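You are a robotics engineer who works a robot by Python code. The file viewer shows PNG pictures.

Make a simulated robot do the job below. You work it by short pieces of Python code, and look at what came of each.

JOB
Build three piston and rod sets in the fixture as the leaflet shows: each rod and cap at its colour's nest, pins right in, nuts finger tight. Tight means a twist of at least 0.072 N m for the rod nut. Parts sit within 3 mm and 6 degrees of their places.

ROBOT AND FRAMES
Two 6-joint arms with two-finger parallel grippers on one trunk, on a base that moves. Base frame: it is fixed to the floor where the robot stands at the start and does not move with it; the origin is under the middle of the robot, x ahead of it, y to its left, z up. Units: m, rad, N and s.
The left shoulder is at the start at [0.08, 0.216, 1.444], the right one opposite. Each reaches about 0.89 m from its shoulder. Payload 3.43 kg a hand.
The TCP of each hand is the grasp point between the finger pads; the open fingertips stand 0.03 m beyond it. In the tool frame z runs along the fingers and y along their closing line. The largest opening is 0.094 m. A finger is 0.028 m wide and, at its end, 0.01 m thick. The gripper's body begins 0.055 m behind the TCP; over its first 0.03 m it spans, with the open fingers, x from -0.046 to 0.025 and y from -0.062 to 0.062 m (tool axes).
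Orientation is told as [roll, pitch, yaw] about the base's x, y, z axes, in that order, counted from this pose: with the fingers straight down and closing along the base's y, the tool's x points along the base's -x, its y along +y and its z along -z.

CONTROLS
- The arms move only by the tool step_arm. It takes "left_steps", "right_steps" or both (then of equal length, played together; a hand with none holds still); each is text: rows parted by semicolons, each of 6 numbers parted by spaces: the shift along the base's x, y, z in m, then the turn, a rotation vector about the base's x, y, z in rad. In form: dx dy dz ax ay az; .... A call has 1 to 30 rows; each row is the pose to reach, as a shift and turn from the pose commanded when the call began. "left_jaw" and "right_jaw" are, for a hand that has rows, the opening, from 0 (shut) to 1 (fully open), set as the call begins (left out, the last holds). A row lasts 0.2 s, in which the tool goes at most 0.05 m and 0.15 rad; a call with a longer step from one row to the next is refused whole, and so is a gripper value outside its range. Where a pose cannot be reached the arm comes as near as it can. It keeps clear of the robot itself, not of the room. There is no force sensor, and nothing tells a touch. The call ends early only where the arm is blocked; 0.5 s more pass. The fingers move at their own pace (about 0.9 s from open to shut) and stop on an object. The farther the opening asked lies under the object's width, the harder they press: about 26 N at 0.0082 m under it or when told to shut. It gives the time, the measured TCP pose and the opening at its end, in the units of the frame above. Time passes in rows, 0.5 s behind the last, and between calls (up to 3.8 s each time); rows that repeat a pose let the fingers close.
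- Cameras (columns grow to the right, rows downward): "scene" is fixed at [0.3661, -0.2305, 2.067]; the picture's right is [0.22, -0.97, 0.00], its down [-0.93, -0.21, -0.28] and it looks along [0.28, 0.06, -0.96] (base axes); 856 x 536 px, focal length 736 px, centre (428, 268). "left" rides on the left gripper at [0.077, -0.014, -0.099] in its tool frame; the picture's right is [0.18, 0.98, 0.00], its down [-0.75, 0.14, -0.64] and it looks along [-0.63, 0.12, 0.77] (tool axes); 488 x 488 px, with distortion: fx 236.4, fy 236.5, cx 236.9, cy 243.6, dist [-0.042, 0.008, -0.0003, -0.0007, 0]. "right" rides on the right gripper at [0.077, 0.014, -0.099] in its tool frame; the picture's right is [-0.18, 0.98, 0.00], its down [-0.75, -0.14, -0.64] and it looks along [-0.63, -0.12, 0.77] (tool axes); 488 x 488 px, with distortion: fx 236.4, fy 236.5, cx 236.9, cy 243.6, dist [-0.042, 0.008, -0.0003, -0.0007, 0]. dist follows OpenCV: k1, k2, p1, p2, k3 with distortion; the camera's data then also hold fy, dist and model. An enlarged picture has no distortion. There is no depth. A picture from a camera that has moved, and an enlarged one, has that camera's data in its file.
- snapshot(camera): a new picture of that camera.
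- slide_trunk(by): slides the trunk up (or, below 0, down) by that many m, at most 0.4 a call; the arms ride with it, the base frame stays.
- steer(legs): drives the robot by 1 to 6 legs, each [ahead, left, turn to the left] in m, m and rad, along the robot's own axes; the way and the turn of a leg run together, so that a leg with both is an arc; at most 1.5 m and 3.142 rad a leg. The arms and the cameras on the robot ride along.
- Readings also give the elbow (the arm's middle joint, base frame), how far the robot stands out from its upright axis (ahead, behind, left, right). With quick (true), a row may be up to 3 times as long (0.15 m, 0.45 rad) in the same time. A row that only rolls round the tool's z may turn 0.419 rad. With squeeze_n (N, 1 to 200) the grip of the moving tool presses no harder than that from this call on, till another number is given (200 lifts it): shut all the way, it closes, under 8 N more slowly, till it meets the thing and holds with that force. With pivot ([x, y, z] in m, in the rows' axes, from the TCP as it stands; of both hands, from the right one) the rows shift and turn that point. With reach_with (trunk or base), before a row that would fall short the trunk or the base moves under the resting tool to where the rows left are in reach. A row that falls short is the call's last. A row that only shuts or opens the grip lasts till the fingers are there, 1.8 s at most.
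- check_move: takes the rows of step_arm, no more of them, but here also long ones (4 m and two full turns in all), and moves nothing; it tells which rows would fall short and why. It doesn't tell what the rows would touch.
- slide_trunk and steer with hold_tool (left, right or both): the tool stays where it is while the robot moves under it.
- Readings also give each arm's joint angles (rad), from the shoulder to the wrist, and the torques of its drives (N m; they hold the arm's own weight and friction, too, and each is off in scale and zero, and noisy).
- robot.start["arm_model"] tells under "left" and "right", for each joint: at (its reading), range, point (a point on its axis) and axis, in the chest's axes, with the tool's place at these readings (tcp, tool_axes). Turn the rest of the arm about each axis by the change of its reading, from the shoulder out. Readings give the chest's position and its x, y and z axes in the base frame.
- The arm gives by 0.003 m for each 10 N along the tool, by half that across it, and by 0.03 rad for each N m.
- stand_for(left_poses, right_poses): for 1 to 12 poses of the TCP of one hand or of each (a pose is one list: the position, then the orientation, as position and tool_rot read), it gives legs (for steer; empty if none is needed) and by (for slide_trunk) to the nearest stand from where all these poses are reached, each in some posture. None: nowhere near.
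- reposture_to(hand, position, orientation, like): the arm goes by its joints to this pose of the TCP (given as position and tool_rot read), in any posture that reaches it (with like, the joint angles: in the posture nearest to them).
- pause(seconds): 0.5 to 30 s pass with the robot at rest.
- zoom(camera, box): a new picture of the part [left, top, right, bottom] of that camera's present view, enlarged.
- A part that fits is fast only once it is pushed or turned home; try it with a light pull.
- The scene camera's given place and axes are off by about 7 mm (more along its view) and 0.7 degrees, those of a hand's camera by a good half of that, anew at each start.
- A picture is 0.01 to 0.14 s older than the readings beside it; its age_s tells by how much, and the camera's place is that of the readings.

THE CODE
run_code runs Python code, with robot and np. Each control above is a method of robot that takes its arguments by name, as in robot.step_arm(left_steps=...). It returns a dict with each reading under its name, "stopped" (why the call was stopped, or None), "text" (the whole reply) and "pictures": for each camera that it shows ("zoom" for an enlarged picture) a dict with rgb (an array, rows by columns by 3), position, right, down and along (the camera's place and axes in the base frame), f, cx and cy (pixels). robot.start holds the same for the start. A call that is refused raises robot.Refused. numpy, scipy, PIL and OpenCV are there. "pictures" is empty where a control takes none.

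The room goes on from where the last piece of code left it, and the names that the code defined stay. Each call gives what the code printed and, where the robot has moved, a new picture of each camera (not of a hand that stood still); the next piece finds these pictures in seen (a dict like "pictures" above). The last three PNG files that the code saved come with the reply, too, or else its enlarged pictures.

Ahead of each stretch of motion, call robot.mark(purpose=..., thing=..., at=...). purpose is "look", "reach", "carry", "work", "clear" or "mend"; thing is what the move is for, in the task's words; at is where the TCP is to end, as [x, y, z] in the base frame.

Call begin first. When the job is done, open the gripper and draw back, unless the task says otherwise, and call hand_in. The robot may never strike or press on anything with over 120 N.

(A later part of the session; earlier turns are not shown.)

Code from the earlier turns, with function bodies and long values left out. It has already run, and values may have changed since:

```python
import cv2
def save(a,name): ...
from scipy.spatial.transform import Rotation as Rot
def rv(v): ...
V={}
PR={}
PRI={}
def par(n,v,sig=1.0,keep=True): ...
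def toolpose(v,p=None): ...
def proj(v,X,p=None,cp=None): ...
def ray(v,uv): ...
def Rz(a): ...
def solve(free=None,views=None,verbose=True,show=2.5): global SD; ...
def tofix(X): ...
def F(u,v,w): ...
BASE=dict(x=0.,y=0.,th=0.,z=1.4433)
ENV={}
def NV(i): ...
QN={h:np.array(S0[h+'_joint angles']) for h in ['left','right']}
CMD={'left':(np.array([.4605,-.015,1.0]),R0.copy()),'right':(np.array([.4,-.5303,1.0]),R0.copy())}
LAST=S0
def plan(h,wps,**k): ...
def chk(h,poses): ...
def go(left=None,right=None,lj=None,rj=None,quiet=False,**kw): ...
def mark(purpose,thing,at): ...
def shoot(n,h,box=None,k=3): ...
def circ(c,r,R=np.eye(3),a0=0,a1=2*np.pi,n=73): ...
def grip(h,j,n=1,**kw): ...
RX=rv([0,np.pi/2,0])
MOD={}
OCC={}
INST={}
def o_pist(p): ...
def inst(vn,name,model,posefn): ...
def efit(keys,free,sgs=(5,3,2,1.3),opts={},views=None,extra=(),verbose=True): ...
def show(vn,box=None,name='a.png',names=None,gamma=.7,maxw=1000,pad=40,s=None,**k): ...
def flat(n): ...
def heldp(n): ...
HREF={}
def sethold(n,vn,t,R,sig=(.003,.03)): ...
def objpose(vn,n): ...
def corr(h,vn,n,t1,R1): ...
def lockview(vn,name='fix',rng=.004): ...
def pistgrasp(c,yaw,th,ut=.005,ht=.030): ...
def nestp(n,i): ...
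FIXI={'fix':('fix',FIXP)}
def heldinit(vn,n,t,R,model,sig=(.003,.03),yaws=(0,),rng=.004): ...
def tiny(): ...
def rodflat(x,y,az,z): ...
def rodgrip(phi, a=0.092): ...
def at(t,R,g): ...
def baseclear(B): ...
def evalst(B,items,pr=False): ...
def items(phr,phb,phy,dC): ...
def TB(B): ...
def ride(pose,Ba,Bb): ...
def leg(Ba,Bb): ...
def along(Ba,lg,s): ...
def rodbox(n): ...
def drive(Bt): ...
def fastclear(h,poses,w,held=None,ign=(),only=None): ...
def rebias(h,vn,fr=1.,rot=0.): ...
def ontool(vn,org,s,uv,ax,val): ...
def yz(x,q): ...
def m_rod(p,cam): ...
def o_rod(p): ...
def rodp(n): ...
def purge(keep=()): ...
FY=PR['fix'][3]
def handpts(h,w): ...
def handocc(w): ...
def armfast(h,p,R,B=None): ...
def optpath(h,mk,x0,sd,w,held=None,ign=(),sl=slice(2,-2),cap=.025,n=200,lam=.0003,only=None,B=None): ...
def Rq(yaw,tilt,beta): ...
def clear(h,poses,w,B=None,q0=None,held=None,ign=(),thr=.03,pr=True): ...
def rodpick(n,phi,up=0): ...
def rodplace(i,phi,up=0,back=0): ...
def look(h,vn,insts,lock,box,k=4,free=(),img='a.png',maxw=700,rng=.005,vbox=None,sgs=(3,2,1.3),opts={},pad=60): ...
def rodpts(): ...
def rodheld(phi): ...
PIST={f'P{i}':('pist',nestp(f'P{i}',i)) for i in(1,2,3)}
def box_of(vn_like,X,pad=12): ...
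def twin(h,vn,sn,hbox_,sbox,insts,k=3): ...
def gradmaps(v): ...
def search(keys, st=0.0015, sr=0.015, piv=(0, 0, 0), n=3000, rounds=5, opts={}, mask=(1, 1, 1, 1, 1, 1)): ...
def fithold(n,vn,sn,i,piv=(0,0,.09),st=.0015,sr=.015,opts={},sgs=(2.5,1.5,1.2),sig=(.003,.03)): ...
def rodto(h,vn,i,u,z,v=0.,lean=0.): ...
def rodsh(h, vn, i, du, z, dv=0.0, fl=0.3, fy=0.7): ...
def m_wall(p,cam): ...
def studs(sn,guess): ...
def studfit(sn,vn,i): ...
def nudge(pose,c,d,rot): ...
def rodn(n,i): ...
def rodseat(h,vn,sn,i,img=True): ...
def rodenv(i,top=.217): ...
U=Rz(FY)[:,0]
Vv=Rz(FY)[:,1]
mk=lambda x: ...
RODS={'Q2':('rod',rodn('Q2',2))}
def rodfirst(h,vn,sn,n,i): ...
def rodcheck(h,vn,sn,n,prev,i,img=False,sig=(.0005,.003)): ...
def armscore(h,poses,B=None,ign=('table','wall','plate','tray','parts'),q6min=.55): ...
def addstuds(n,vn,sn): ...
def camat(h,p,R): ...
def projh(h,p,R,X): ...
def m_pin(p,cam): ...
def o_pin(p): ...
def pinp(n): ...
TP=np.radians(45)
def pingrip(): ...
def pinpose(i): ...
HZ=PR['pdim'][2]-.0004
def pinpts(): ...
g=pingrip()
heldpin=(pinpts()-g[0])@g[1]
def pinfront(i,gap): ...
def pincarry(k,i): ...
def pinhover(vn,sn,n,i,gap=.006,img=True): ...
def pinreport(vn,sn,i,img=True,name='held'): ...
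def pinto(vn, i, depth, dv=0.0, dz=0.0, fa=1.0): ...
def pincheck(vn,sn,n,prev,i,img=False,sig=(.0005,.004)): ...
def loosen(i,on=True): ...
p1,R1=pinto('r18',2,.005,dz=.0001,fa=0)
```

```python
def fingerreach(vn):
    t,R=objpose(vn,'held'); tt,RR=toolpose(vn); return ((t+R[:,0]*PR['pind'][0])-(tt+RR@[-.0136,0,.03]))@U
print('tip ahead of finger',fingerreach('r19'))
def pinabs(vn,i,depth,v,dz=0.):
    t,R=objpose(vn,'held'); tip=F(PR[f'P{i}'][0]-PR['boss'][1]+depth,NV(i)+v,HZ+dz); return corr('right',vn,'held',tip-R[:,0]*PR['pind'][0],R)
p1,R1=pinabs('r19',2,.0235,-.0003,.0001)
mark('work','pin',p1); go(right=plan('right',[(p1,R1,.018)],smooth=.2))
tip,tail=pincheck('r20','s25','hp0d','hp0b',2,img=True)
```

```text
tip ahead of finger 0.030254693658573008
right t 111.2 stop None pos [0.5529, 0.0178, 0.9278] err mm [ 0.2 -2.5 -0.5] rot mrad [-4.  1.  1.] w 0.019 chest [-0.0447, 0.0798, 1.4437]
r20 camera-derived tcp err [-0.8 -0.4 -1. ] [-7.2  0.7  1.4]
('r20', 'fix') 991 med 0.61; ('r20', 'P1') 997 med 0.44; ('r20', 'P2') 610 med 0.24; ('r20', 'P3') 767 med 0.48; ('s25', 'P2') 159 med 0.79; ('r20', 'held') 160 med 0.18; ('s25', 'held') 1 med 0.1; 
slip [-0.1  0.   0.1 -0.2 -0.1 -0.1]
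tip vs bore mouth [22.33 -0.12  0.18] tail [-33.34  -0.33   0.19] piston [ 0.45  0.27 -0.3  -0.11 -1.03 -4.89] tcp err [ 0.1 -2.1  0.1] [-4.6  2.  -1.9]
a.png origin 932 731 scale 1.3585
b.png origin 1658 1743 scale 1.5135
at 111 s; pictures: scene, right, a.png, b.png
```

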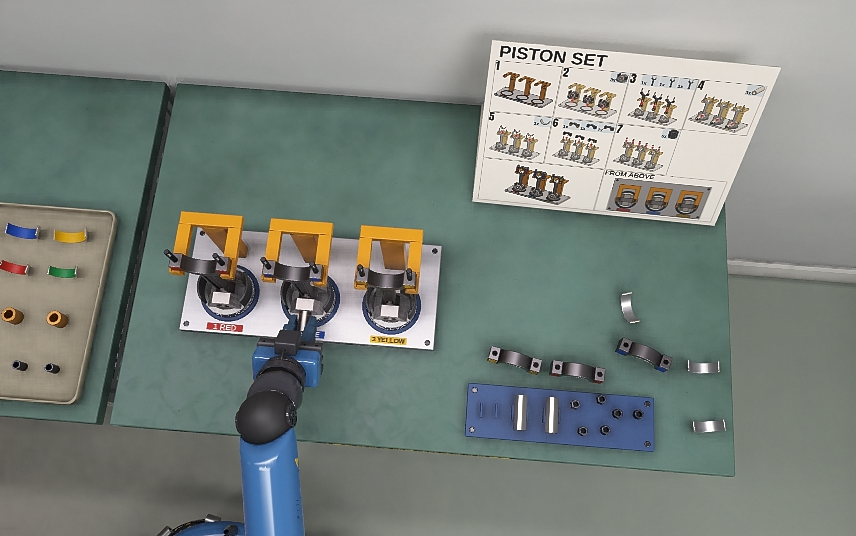

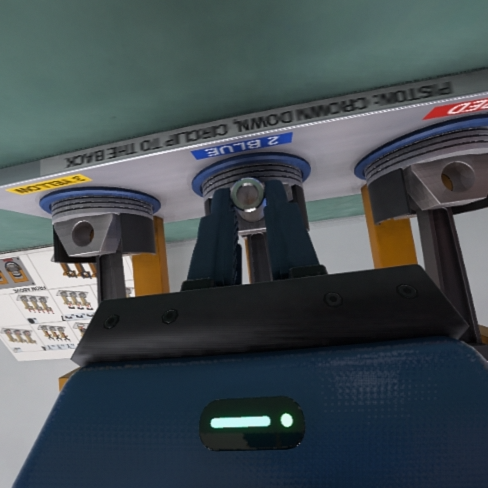

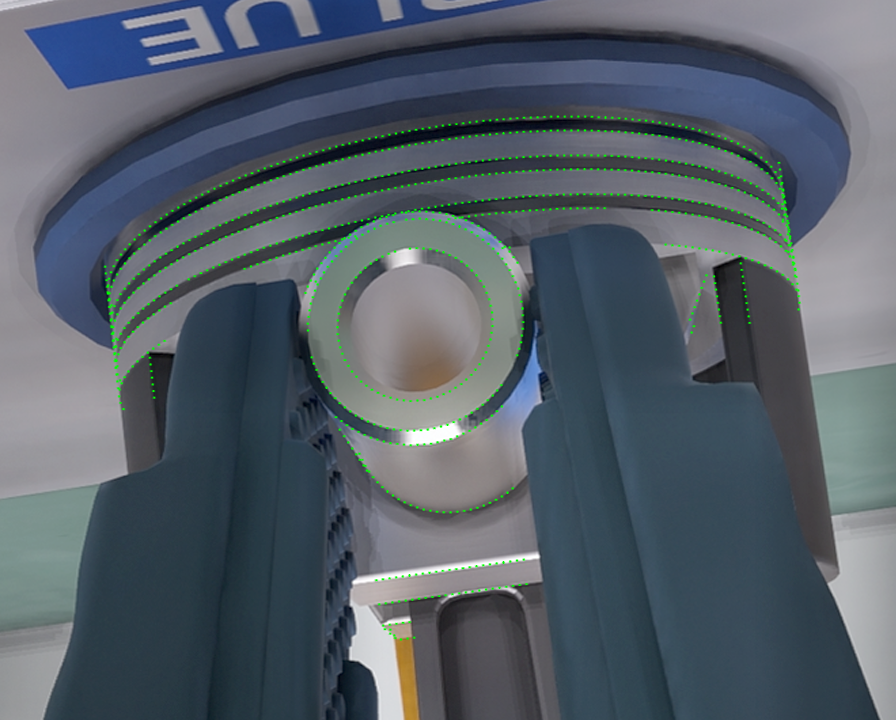

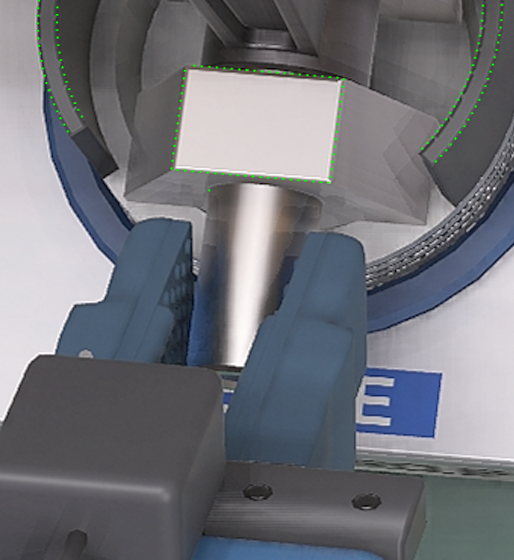

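```python
def raycyl(vn,uv,t,R,r):
    o,d=ray(vn,uv); o=(o-t)@R; d=d@R; a=d[1]**2+d[2]**2; b=2*(o[1]*d[1]+o[2]*d[2]); c=o[1]**2+o[2]**2-r*r; s=(-b+np.sqrt(b*b-4*a*c))/(2*a); return o+s*d
for u in[(190,74),(215,82),(232,103)]: print((raycyl('l20',np.array([560,0])+np.array(u)/.9,F(-.0002,NV(2),HZ),Rz(FY),.0101)*1000).round(1))
p1,R1=pinabs('r20',2,.028,0.,.0001)
mark('work','pin',p1); go(right=plan('right',[(p1,R1,.018)],smooth=.2),quiet=True)
JP=.40; grip('right',JP); WP=LAST['right_width']
par('pn2',[-.029,0,0,0,0],[.01,.001,.001,.01,.01])
def pinin(n,i):
    def f(p,v):
        t,R=nestp(f'P{i}',i)(p,v); x=p[n]; return t+R@[x[0],x[1],p['pdim'][2]+x[2]],R@rv([0,x[3],x[4]])
    return f
def pinstate(vn,sn,i,guess,img=True,rng=.003):
    n=f'pn{i}'; par(n,[guess-.0292-.0278,0,0,0,0],[.005,.0005,.0005,.006,.006],keep=False); c=proj('s0',F(-.04,NV(i),.03))/6
    twin('right',vn,sn,[70,90,470,275],[c[0]-71,c[1]-45,c[0]+71,c[1]+44],dict(FIXI,**PIST,**RODS,pin=('pin',pinin(n,i))),k=5)
    o={(sn,f'P{i}'):dict(only=('top','sk','hole'))}; ks=[(vn,'fix')]+[(vn,f'P{j}') for j in(1,2,3)]+[(sn,f'P{i}')]
    lockview(vn,'fix',rng=.004); efit(ks,['v_'+vn,f'P{i}'],sgs=(4,2),verbose=False,opts=o)
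    s,t,R=search([(vn,'pin'),(sn,'pin')],.001,0,mask=(1.5,.5,.4,0,0,0),n=1000); tp,Rp=objpose(vn,f'P{i}'); PR[n][:3]=(t-tp)@Rp-[0,0,PR['pdim'][2]]
    efit(ks+[(vn,'pin'),(sn,'pin')],['v_'+vn,f'P{i}',n],sgs=(2,1.3),opts=o); print('sd',SD[n]*1000)
    return pinreport(vn,sn,i,img,'pin')
tip,tail=pinstate('r21','s26',2,.028)
```

```text
[28.5 -2.9 -9.7]
[29.7  2.7 -9.7]
[30.1  7.1 -7.2]
right t 112.8 stop None pos [0.5589, 0.019, 0.9281] err mm [ 0.6 -2.  -0. ] rot mrad [-3. -3. -0.] w 0.0371 chest [-0.0449, 0.0807, 1.4437]
r21 camera-derived tcp err [ 0.  -0.1 -1.5] [-3.6 -3.4 -0.3]
('r21', 'fix') 1035 med 0.6; ('r21', 'P1') 964 med 0.42; ('r21', 'P2') 681 med 0.24; ('r21', 'P3') 737 med 0.47; ('s26', 'P2') 165 med 0.91; ('r21', 'pin') 199 med 0.19; ('s26', 'pin') 7 med 0.64; 
sd [0.3267 0.1429 0.1962 5.268  4.5475]
tip vs bore mouth [28.22 -0.12 -0.33] tail [-27.45  -0.08  -0.52] piston [ 0.7  -0.1  -0.33 -0.13 -0.59 -1.6 ] tcp err [ 0.4 -1.9 -0.2] [-4.  -1.2 -2.6]
a.png origin 926 724 scale 1.3585
b.png origin 1660 1742 scale 1.5135
at 113 s; pictures: scene, right, a.png, b.png
```

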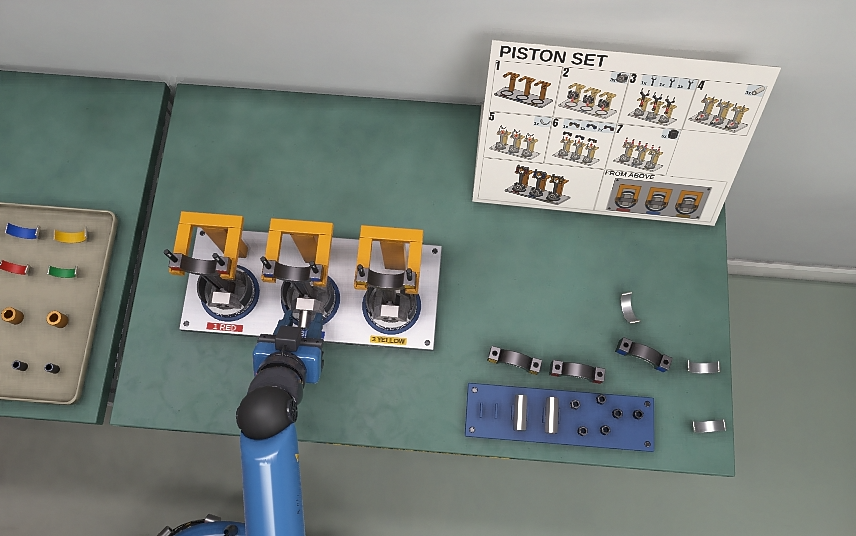

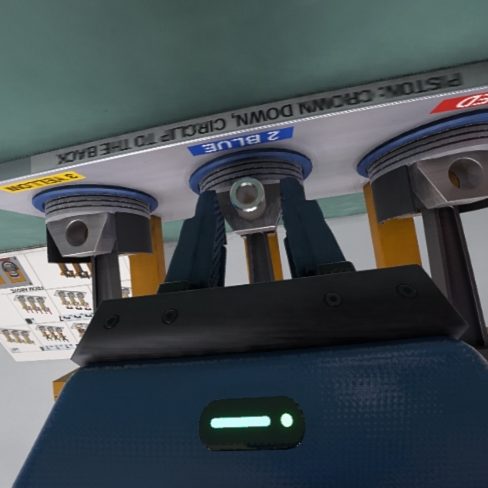

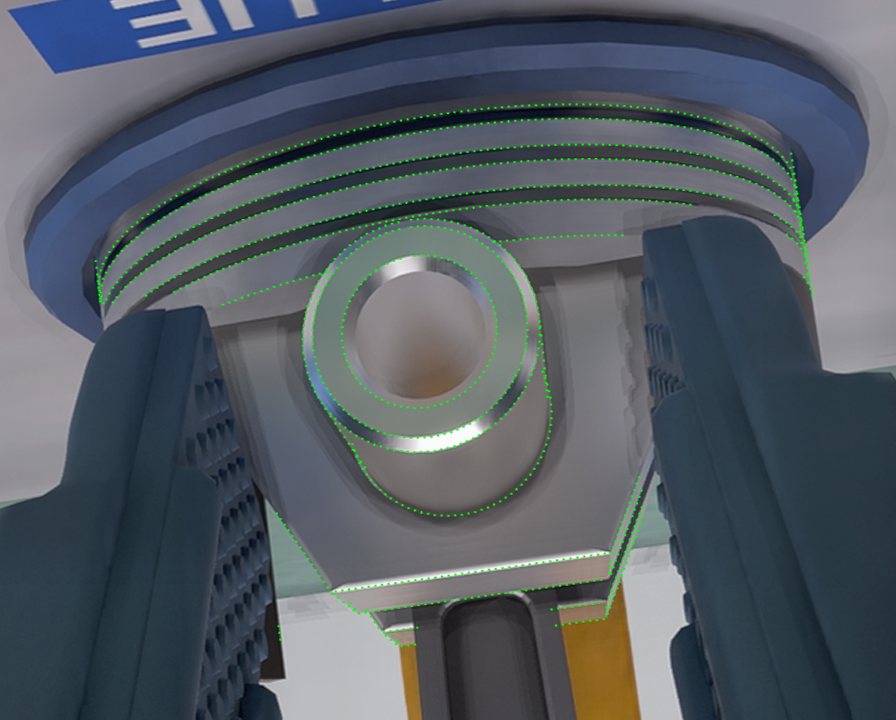

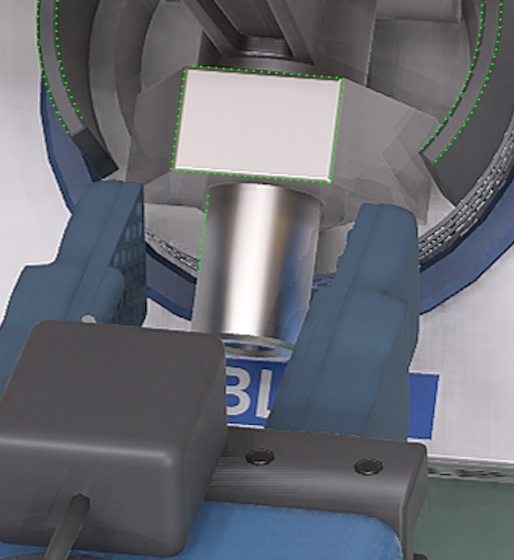

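```python
def pushpose(vn,i,d):
    # left finger's inner upper corner on the pin's end face, d past the bore's mouth
    tt,RR=toolpose(vn); tp,Rp=objpose(vn,f'P{i}'); p,Q=V[vn]['cmd']['right']
    c=tt+RR@[-.0134,WP/2,.030]; g=tp+Rp@[-PR['boss'][1],0,PR['pdim'][2]]+Rz(FY)@[d,-.0053,.0052]
    return p+g-c,Q
def pushpath(vn,i,tail,d):
    p0,Q=CMD['right']; a=pushpose(vn,i,tail-.007)[0]; back=p0+U*((a-p0)@U)
    return plan('right',[(back,Q,.08),(a,Q,.06),(pushpose(vn,i,tail-.002)[0],Q,.02),(pushpose(vn,i,d)[0],Q,.02)],smooth=.2)
pa=pushpath('r21',2,tail[0],-.011); print(np.array([tofix(p+R@[-.0134,WP/2,.03])-[0,NV(2),HZ] for p,R in pa]).round(4).tolist())
mark('work','pin',pa[-1][0]); go(right=pa)
tip,tail=pinstate('r22','s27',2,.0447)
tt,RR=toolpose('r22'); print('corner',((tofix(tt+RR@[-.0134,WP/2,.03])-[PR['P2'][0]-.0292,NV(2)+PR['P2'][1],HZ])*1000).round(2))
```

```text
[[-0.0387, 0.0207, 0.0112], [-0.0547, 0.0207, 0.0112], [-0.0632, 0.0154, 0.01], [-0.0632, 0.0038, 0.0072], [-0.0616, -0.0031, 0.0055], [-0.0577, -0.0032, 0.0055], [-0.0537, -0.0032, 0.0055], [-0.0497, -0.0032, 0.0055], [-0.0457, -0.0032, 0.0055], [-0.0418, -0.0032, 0.0055], [-0.0398, -0.0032, 0.0055]]
right t 115.5 stop None pos [0.5539, -0.0052, 0.9223] err mm [ 1.1 -1.2 -0. ] rot mrad [-3. -3. -0.] w 0.0371 chest [-0.0451, 0.0806, 1.4437]
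r22 camera-derived tcp err [-0.1  0.3 -0.4] [-3.7 -4.2 -1.3]
('r22', 'fix') 950 med 0.56; ('r22', 'P1') 701 med 0.43; ('r22', 'P2') 854 med 0.27; ('r22', 'P3') 959 med 0.41; ('s27', 'P2') 165 med 1.0; ('r22', 'pin') 48 med 0.2; ('s27', 'pin') 21 med 0.21; 
sd [0.252  0.1644 0.1874 5.6584 5.5478]
tip vs bore mouth [45.56 -0.03 -0.26] tail [-10.12   0.01  -0.31] piston [ 0.62 -0.16 -0.34  0.    0.51  0.48] tcp err [ 0.6 -1.5  0.8] [-3.9 -0.5 -2.5]
a.png origin 1103 747 scale 1.3585
b.png origin 1661 1742 scale 1.5135
corner [-10.75  -4.82   6.18]
at 115 s; pictures: scene, right, a.png, b.png
```

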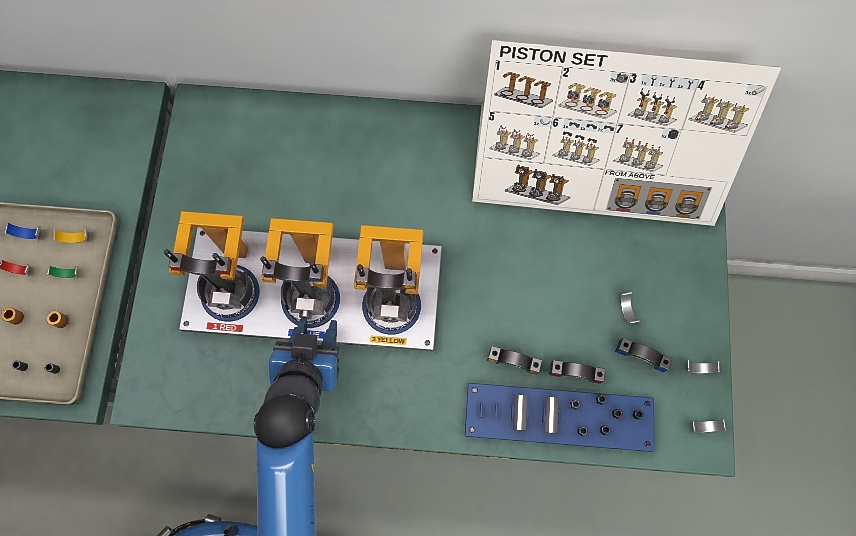

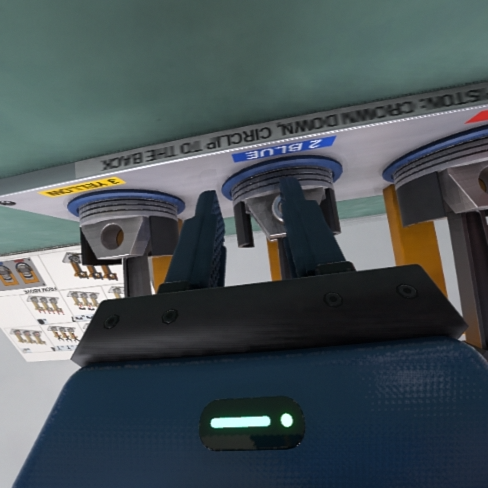

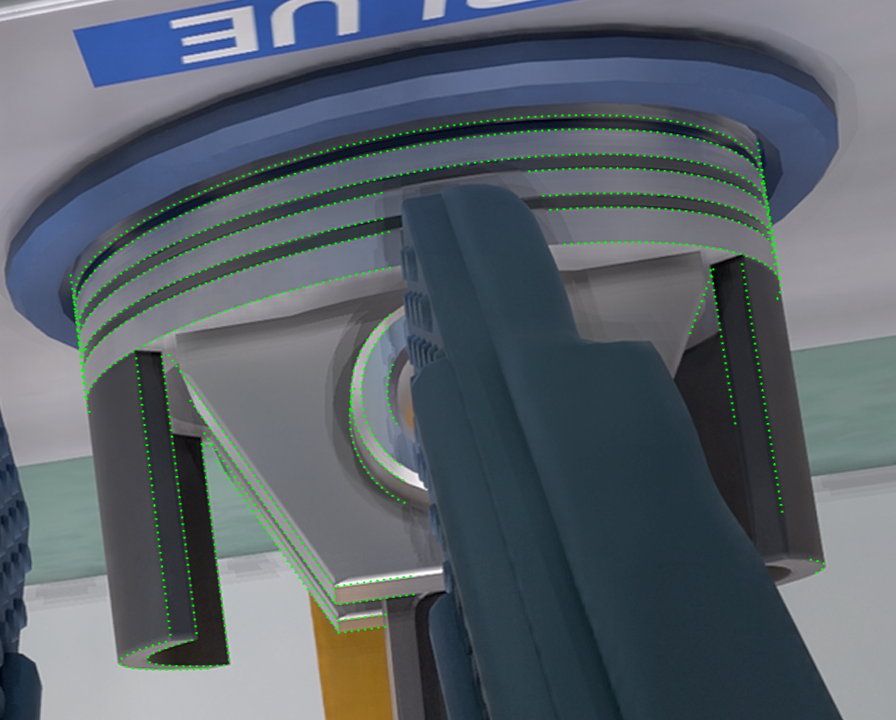

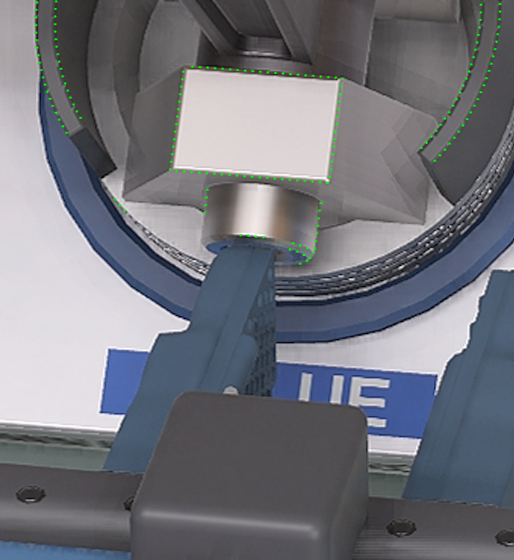

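```python
def corner(vn,i):
    tt,RR=toolpose(vn); tp,Rp=objpose(vn,f'P{i}'); return (tt+RR@[-.0134,WP/2,.03]-tp-Rp@[-PR['boss'][1],0,PR['pdim'][2]])@Rz(FY)
p1,R1=pushpose('r22',2,.0014)
mark('work','pin',p1); go(right=plan('right',[(p1,R1,.015)],smooth=.2))
tip,tail=pinstate('r23','s28',2,.0576); print('corner',(corner('r23',2)*1000).round(2))
```

```text
right t 117.0 stop None pos [0.5658, -0.0053, 0.9212] err mm [ 0.9 -2.5 -0.2] rot mrad [-4. -0. -2.] w 0.0371 chest [-0.0448, 0.0807, 1.4437]
r23 camera-derived tcp err [-0.4 -0.6 -1. ] [-3.  -2.2 -0.5]
Traceback (most recent call last):
  File "code99", line 6, in <module>
    tip,tail=pinstate('r23','s28',2,.0576); print('corner',(corner('r23',2)*1000).round(2))
             ~~~~~~~~^^^^^^^^^^^^^^^^^^^^^
  File "code97", line 18, in pinstate
    s,t,R=search([(vn,'pin'),(sn,'pin')],.001,0,mask=(1.5,.5,.4,0,0,0),n=1000); tp,Rp=objpose(vn,f'P{i}'); PR[n][:3]=(t-tp)@Rp-[0,0,PR['pdim'][2]]
          ~~~~~~^^^^^^^^^^^^^^^^^^^^^^^^^^^^^^^^^^^^^^^^^^^^^^^^^^^^^^^^^^^^^^
  File "code62", line 24, in search
    o=np.argsort(-sc)[:25]; best=(sc[o[0]],x[o[0]]); mu=x[o[:8]].mean(0); C=np.cov(x[o].T)*1.2+np.diag((np.array([.0001]*3+[.001]*3)*mask)**2+1e-16)
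                                  ~~^^^^^^
TypeError: 'int' object is not subscriptable
at 117 s; pictures: scene, right, 704_zoom.png, 705_zoom.png, 706_zoom.png
```

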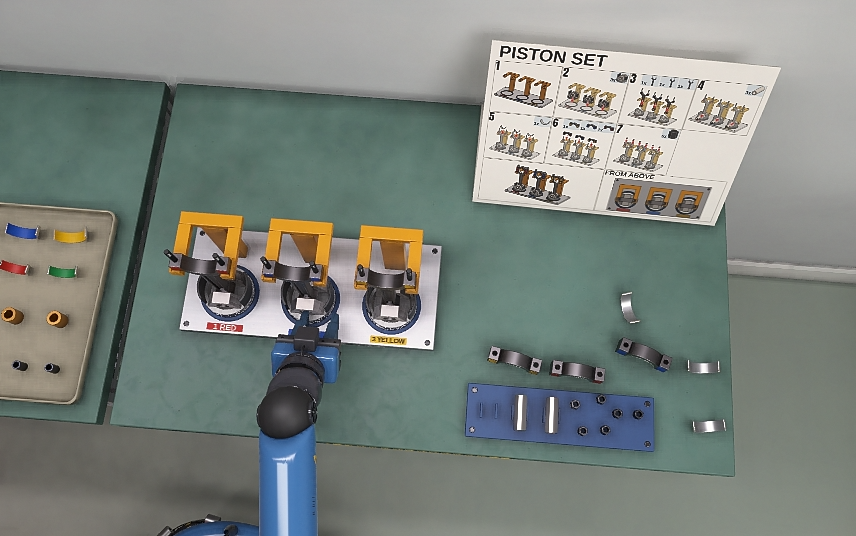

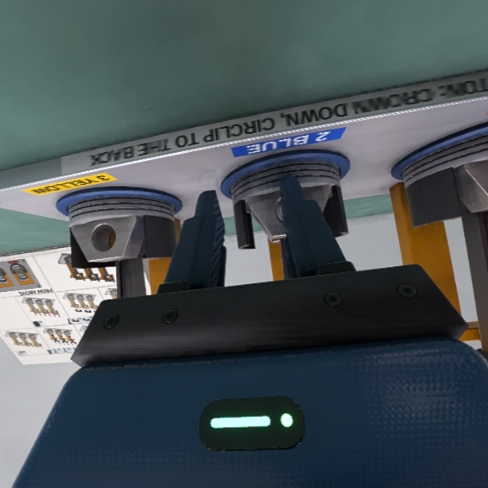

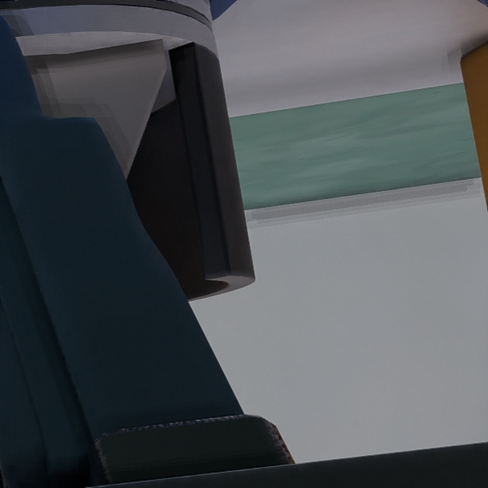

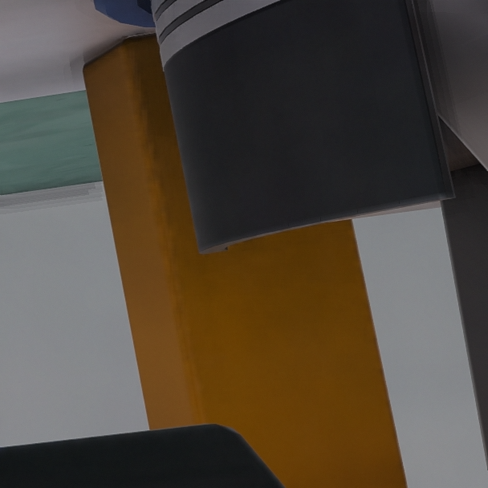

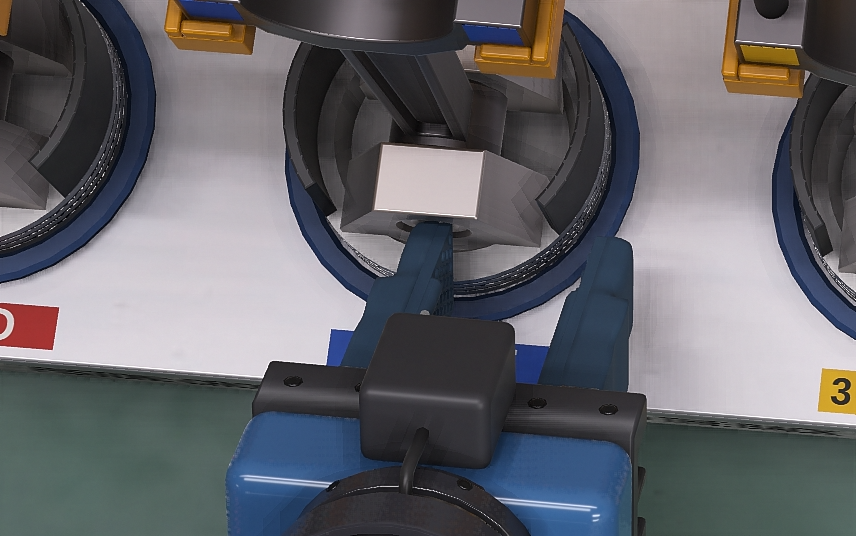

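```python
_o_pist=o_pist
def o_pist2(p):
    H=_o_pist(p); out=[]
    for j,h in enumerate(H):
        if j in(1,7):
            for a in np.linspace(0,2*np.pi,16,endpoint=False):
                n=np.array([0,np.cos(a),np.sin(a)]); out.append(np.vstack([h,np.r_[-n,n[2]*p['pdim'][2]+.0098]]))
        else: out.append(h)
    return out
OCC['pist']=o_pist2
def pinfit(vn,sn,i,img=True):
    n=f'pn{i}'; o={(sn,f'P{i}'):dict(only=('top','sk','hole')),(vn,'pin'):dict(only=('end-1','mouth'))}; ks=[(vn,'fix')]+[(vn,f'P{j}') for j in(1,2,3)]+[(sn,f'P{i}')]
    PR[n][1:]=[0,-.0002,0,0]; PRI[n]=(PR[n].copy(),np.array([.003,.00015,.00015,.001,.001]))
    efit(ks+[(vn,'pin')],['v_'+vn,f'P{i}',n],sgs=(3,2,1.3),opts=o); print('sd',SD[n]*1000)
    return pinreport(vn,sn,i,img,'pin')
tip,tail=pinfit('r23','s28',2); print('corner',(corner('r23',2)*1000).round(2))
```

```text
('r23', 'fix') 938 med 0.57; ('r23', 'P1') 614 med 0.45; ('r23', 'P2') 975 med 0.25; ('r23', 'P3') 966 med 0.38; ('s28', 'P2') 157 med 1.19; ('r23', 'pin') 13 med 0.85; 
sd [1.3862 0.1156 0.1465 0.9992 0.9929]
tip vs bore mouth [57.59 -0.05 -0.21] tail [ 1.92 -0.05 -0.21] piston [ 0.54 -0.16 -0.32  0.19  0.95 -0.33] tcp err [ 0.4 -2.6 -0.5] [-3.6  0.3 -2.4]
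a.png origin 1123 741 scale 1.3585
b.png origin 1660 1742 scale 1.5135
corner [ 1.04 -6.35  3.92]
at 117 s; pictures: a.png, b.png
```

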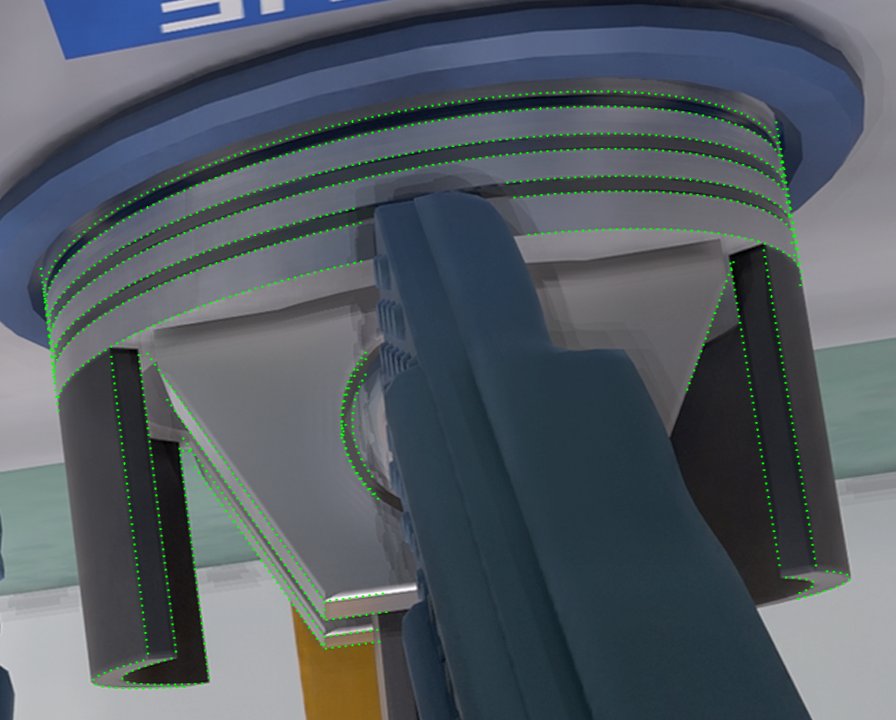

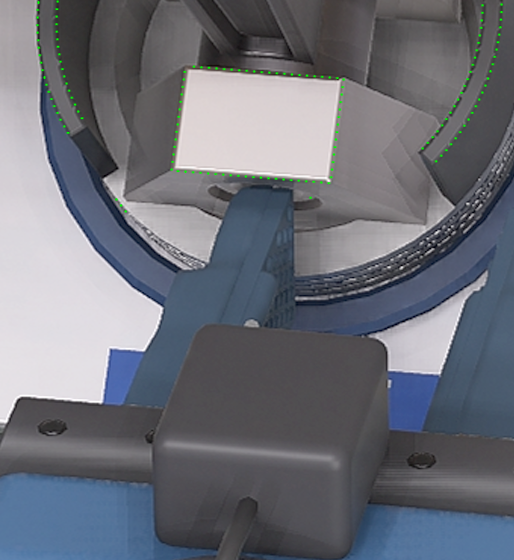

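```python
p1=CMD['right'][0]+Rz(FY)@[.0017,.0006,.0006]
mark('work','pin',p1); go(right=[(p1,CMD['right'][1])])
def pinhome(vn,sn,i,guess,img=True):
    n=f'pn{i}'; par(n,[guess-.0292-.0278,0,0,0,0],[.005,.0005,.0005,.006,.006],keep=False); c=proj('s0',F(-.04,NV(i),.03))/6
    twin('right',vn,sn,[70,90,470,275],[c[0]-71,c[1]-45,c[0]+71,c[1]+44],dict(FIXI,**PIST,**RODS,pin=('pin',pinin(n,i))),k=5)
    o={(sn,f'P{i}'):dict(only=('top','sk','hole'))}; ks=[(vn,'fix')]+[(vn,f'P{j}') for j in(1,2,3)]+[(sn,f'P{i}')]
    lockview(vn,'fix',rng=.004); efit(ks,['v_'+vn,f'P{i}'],sgs=(4,2),verbose=False,opts=o)
    r=pinfit(vn,sn,i,img); print('corner',(corner(vn,i)*1000).round(2)); return r
tip,tail=pinhome('r24','s29',2,.0585)
```

```text
right t 117.5 stop None pos [0.5656, -0.0044, 0.9215] err mm [-0.9 -2.4 -0.5] rot mrad [-6. -1. -1.] w 0.037 chest [-0.0453, 0.0805, 1.4437]
r24 camera-derived tcp err [-1.8  0.4 -1.5] [-5.9 -0.5  0.3]
('r24', 'fix') 944 med 0.6; ('r24', 'P1') 642 med 0.45; ('r24', 'P2') 995 med 0.25; ('r24', 'P3') 970 med 0.4; ('s29', 'P2') 157 med 1.12; ('r24', 'pin') 19 med 0.34; 
sd [1.0754 0.0873 0.1452 0.9989 0.9885]
tip vs bore mouth [58.68  0.01 -0.19] tail [ 3.    0.01 -0.19] piston [ 0.57 -0.15 -0.31  0.04  0.91 -0.86] tcp err [-1.3 -2.5  0.3] [-4.8  1.2 -2. ]
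a.png origin 1114 733 scale 1.3585
b.png origin 1660 1742 scale 1.5135
corner [ 1.03 -5.4   5.24]
at 118 s; pictures: scene, a.png, b.png
```

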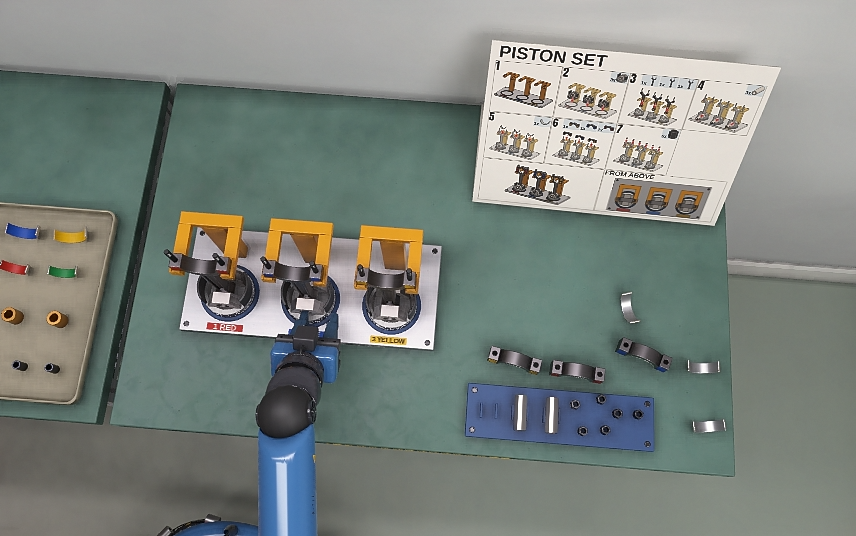

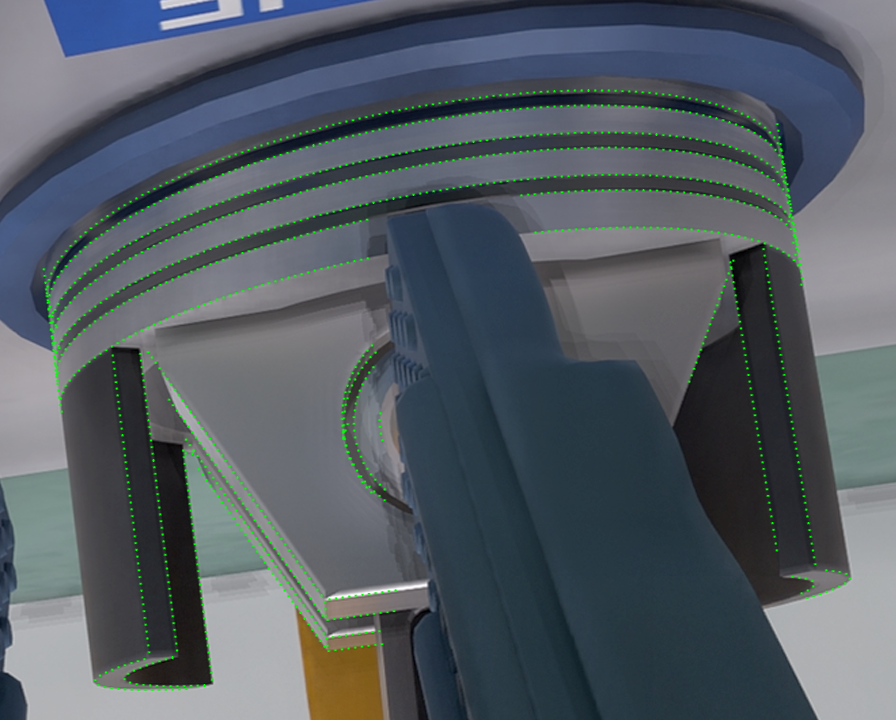

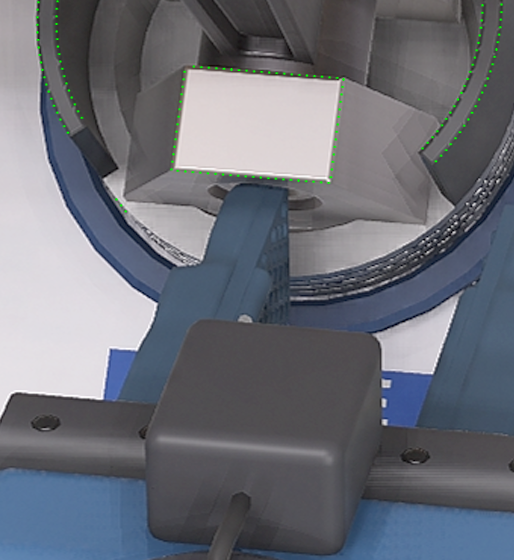

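```python
import inspect
p=robot.snapshot(camera='scene')['pictures']['scene']; save(cv2.resize(p['rgb'],None,fx=1.5,fy=1.5,interpolation=cv2.INTER_CUBIC),'a.png')
print(TP, CMD['right'][0], BASE, QN)
for k in (1,2): print(at(*pinpose(k),pingrip())[0])
```

```text
0.7853981633974483 [ 0.5665 -0.002   0.922 ] {'x': -0.045, 'y': 0.0793, 'th': -0.003, 'z': 1.4433} {'left': array([ 1.365, -0.066,  0.   ,  2.192,  1.482, -1.864, -1.058]), 'right': array([-0.29 ,  0.134,  0.   ,  1.48 , -0.15 , -0.836,  0.206])}
[ 0.4803 -0.3493  0.9013]
[ 0.4874 -0.3985  0.9013]
at 118 s; pictures: a.png
```

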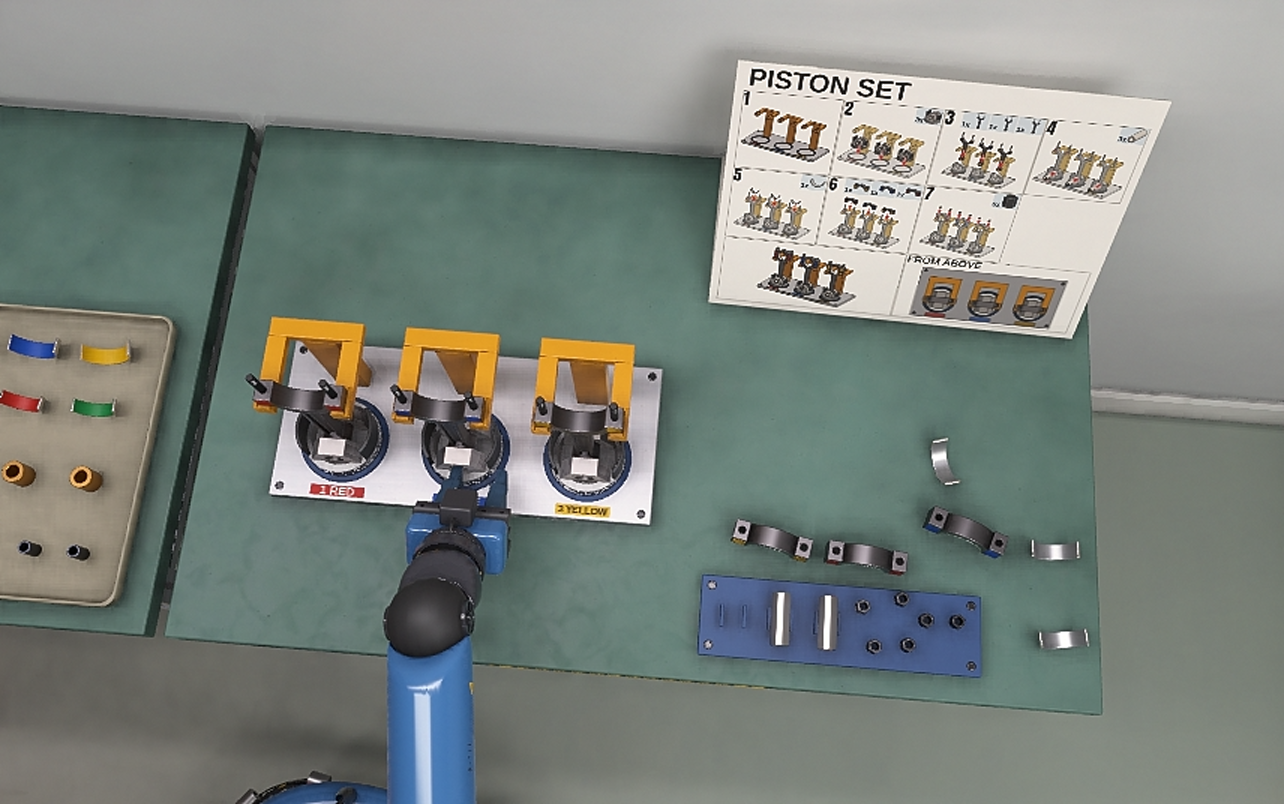

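```python
p0,Q=CMD['right']
pa=plan('right',[(p0-.035*U+[0,0,.004],Q,.1)])
mark('clear','pin in nest 2',pa[-1][0]); go(right=pa,rj=.36)
tip,tail=pinhome('r25','s30',2,.0576)
```

```text
right t 118.8 stop None pos [0.5331, -0.0077, 0.9245] err mm [ 1.3 -0.8 -1.5] rot mrad [-6. -1. -1.] w 0.0341 chest [-0.0449, 0.0807, 1.4437]
r25 camera-derived tcp err [-1.5  0.9 -0.1] [-5.9 -1.4  0.9]
('r25', 'fix') 977 med 0.57; ('r25', 'P1') 834 med 0.37; ('r25', 'P2') 700 med 0.29; ('r25', 'P3') 842 med 0.36; ('s30', 'P2') 176 med 0.96; ('r25', 'pin') 15 med 0.44; 
sd [1.4271 0.1055 0.1458 0.999  0.9912]
tip vs bore mouth [57.1  -0.09 -0.22] tail [ 1.43 -0.1  -0.22] piston [ 0.72 -0.1  -0.38 -0.22  0.86 -0.81] tcp err [ 0.6 -1.9  0.8] [-4.8  1.1 -1.4]
a.png origin 1094 754 scale 1.3585
b.png origin 1660 1742 scale 1.5135
corner [-32.12  -5.09   9.78]
at 119 s; pictures: scene, right, a.png, b.png
```

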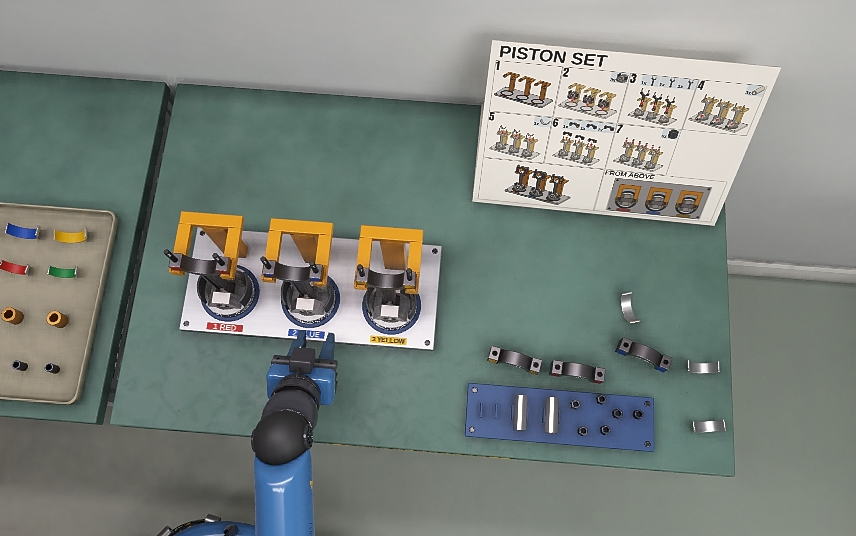

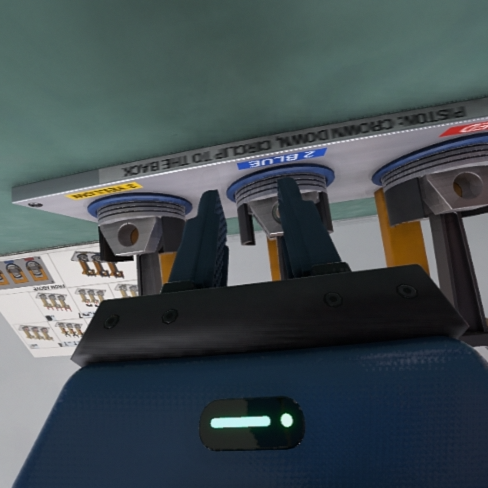

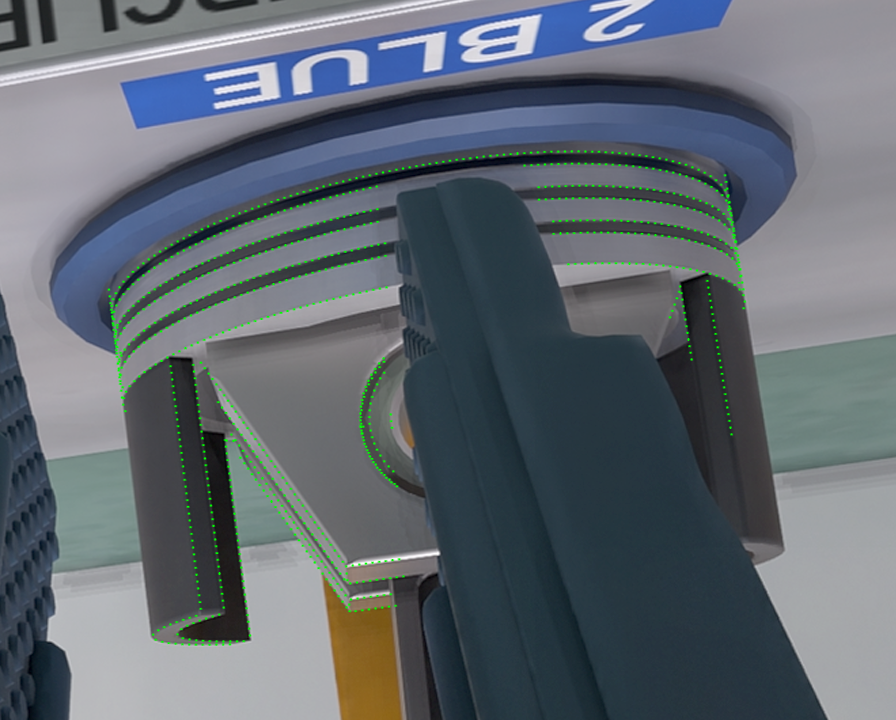

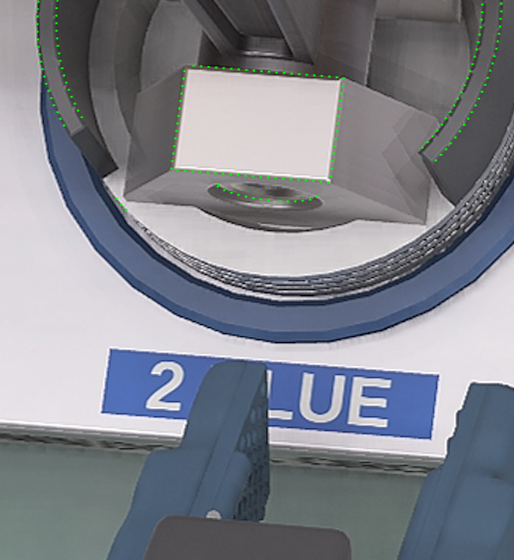

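```python
loosen(2,False)
pg,Rg=at(*pinpose(1),pingrip()); p0,Q=CMD['right']
pre=pg-.025*Rg[:,2]+[0,0,.008]
pa=plan('right',[(p0-.015*U-.06*Vv+[0,0,.02],Q,.2),(pre+[0,.03,.025],Rg,.22),(pre,Rg,.1)])
clear('right',pa,.034,thr=.02); chk('right',pa); print(len(pa))
print(INST['r15'].keys() if 'r15' in INST else None, {k:list(INST[k]) for k in ('r14','r15','r16','r17') if k in INST})
print([k for k in MOD])
```

```text
right ik err 0.0 q end [ 0.69  0.04  1.62  0.61 -1.14 -0.94] max dq 0.16 lim margin [1.18 1.07 0.75 2.25 0.85 2.06]
   finger-pin1 19@10
every row is in reach
12
dict_keys(['pin0', 'pin1', 'pin2', 'fix', 'P3']) {'r15': ['pin0', 'pin1', 'pin2', 'fix', 'P3'], 'r16': ['pin0', 'pin1', 'pin2', 'fix', 'P3'], 'r17': ['fix', 'P2', 'Q2', 'Q3', 'Q1', 'held']}
['pist', 'fix', 'rod', 'pin']
at 119 s; pictures: scene
```

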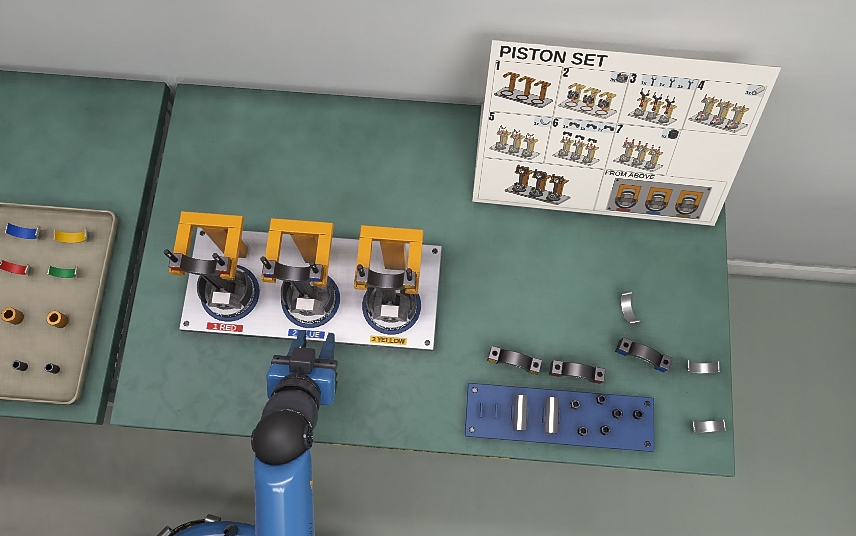

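```python
mark('reach','pin',pg); go(right=pa,rj=.36)
I=dict(INST['r15']); I.pop('pin0')
look('right','r26',I,'pin1',[70,40,470,275],k=4,rng=.004)
```

```text
right t 121.5 stop None pos [0.4634, -0.3534, 0.9255] err mm [ 0.6 -1.6 -1.5] rot mrad [-1.  1. -3.] w 0.0341 chest [-0.0448, 0.0805, 1.4437]
r26 camera-derived tcp err [ 0.  -0.6 -2.9] [-2.9 -1.  -1.7]
lock (np.float64(1.8123469946991986), array([ 0.0015, -0.0005, -0.003 ]), 0)
('r26', 'pin1') 173 med 0.18; ('r26', 'pin2') 146 med 0.18; ('r26', 'fix') 255 med 0.34; ('r26', 'P3') 606 med 0.37; 
true tcp err [ 0.9  0.2 -0.9] [-1.6 -0.5 -3. ]
a.png origin 578 543 scale 0.5032
at 122 s; pictures: scene, right, a.png
```

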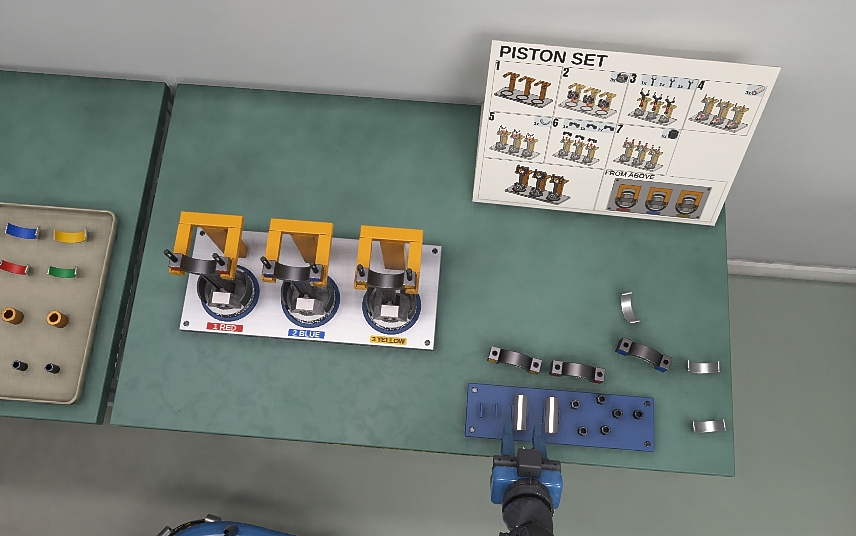

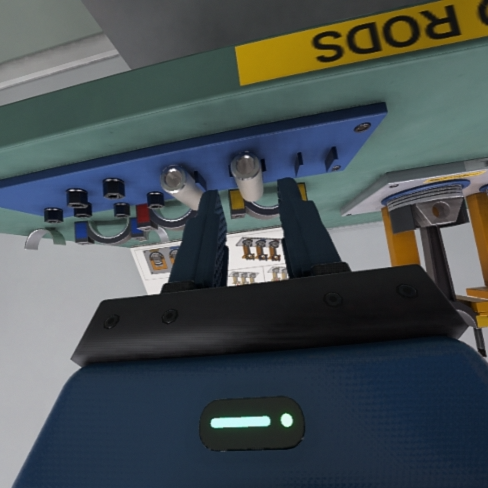

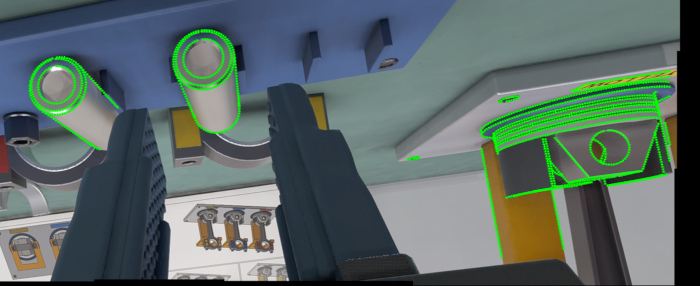

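```python
shoot('r27','right',[0,150,300,275],6); PR['v_r27']=PR['v_r26'].copy(); purge()
rebias('right','r26',fr=.7)
pa=plan('right',[(pg,Rg,.06)]); mark('reach','pin',pg); go(right=pa)
grip('right',0); tiny()
```

```text
r27 camera-derived tcp err [ 0.  -0.6 -2.9] [-2.9 -1.  -1.7]
right t 122.9 stop None pos [0.4813, -0.3504, 0.9012] err mm [ 1.  -1.1 -0.1] rot mrad [-2.  1. -5.] w 0.0341 chest [-0.0449, 0.0806, 1.4437]
right t 123.6 stop None pos [0.4814, -0.3503, 0.9008] err mm [ 1.1 -1.  -0.5] rot mrad [-2.  1. -5.] w 0.0193 chest [-0.0449, 0.0806, 1.4437]
at 124 s; pictures: scene, right, t.png
```

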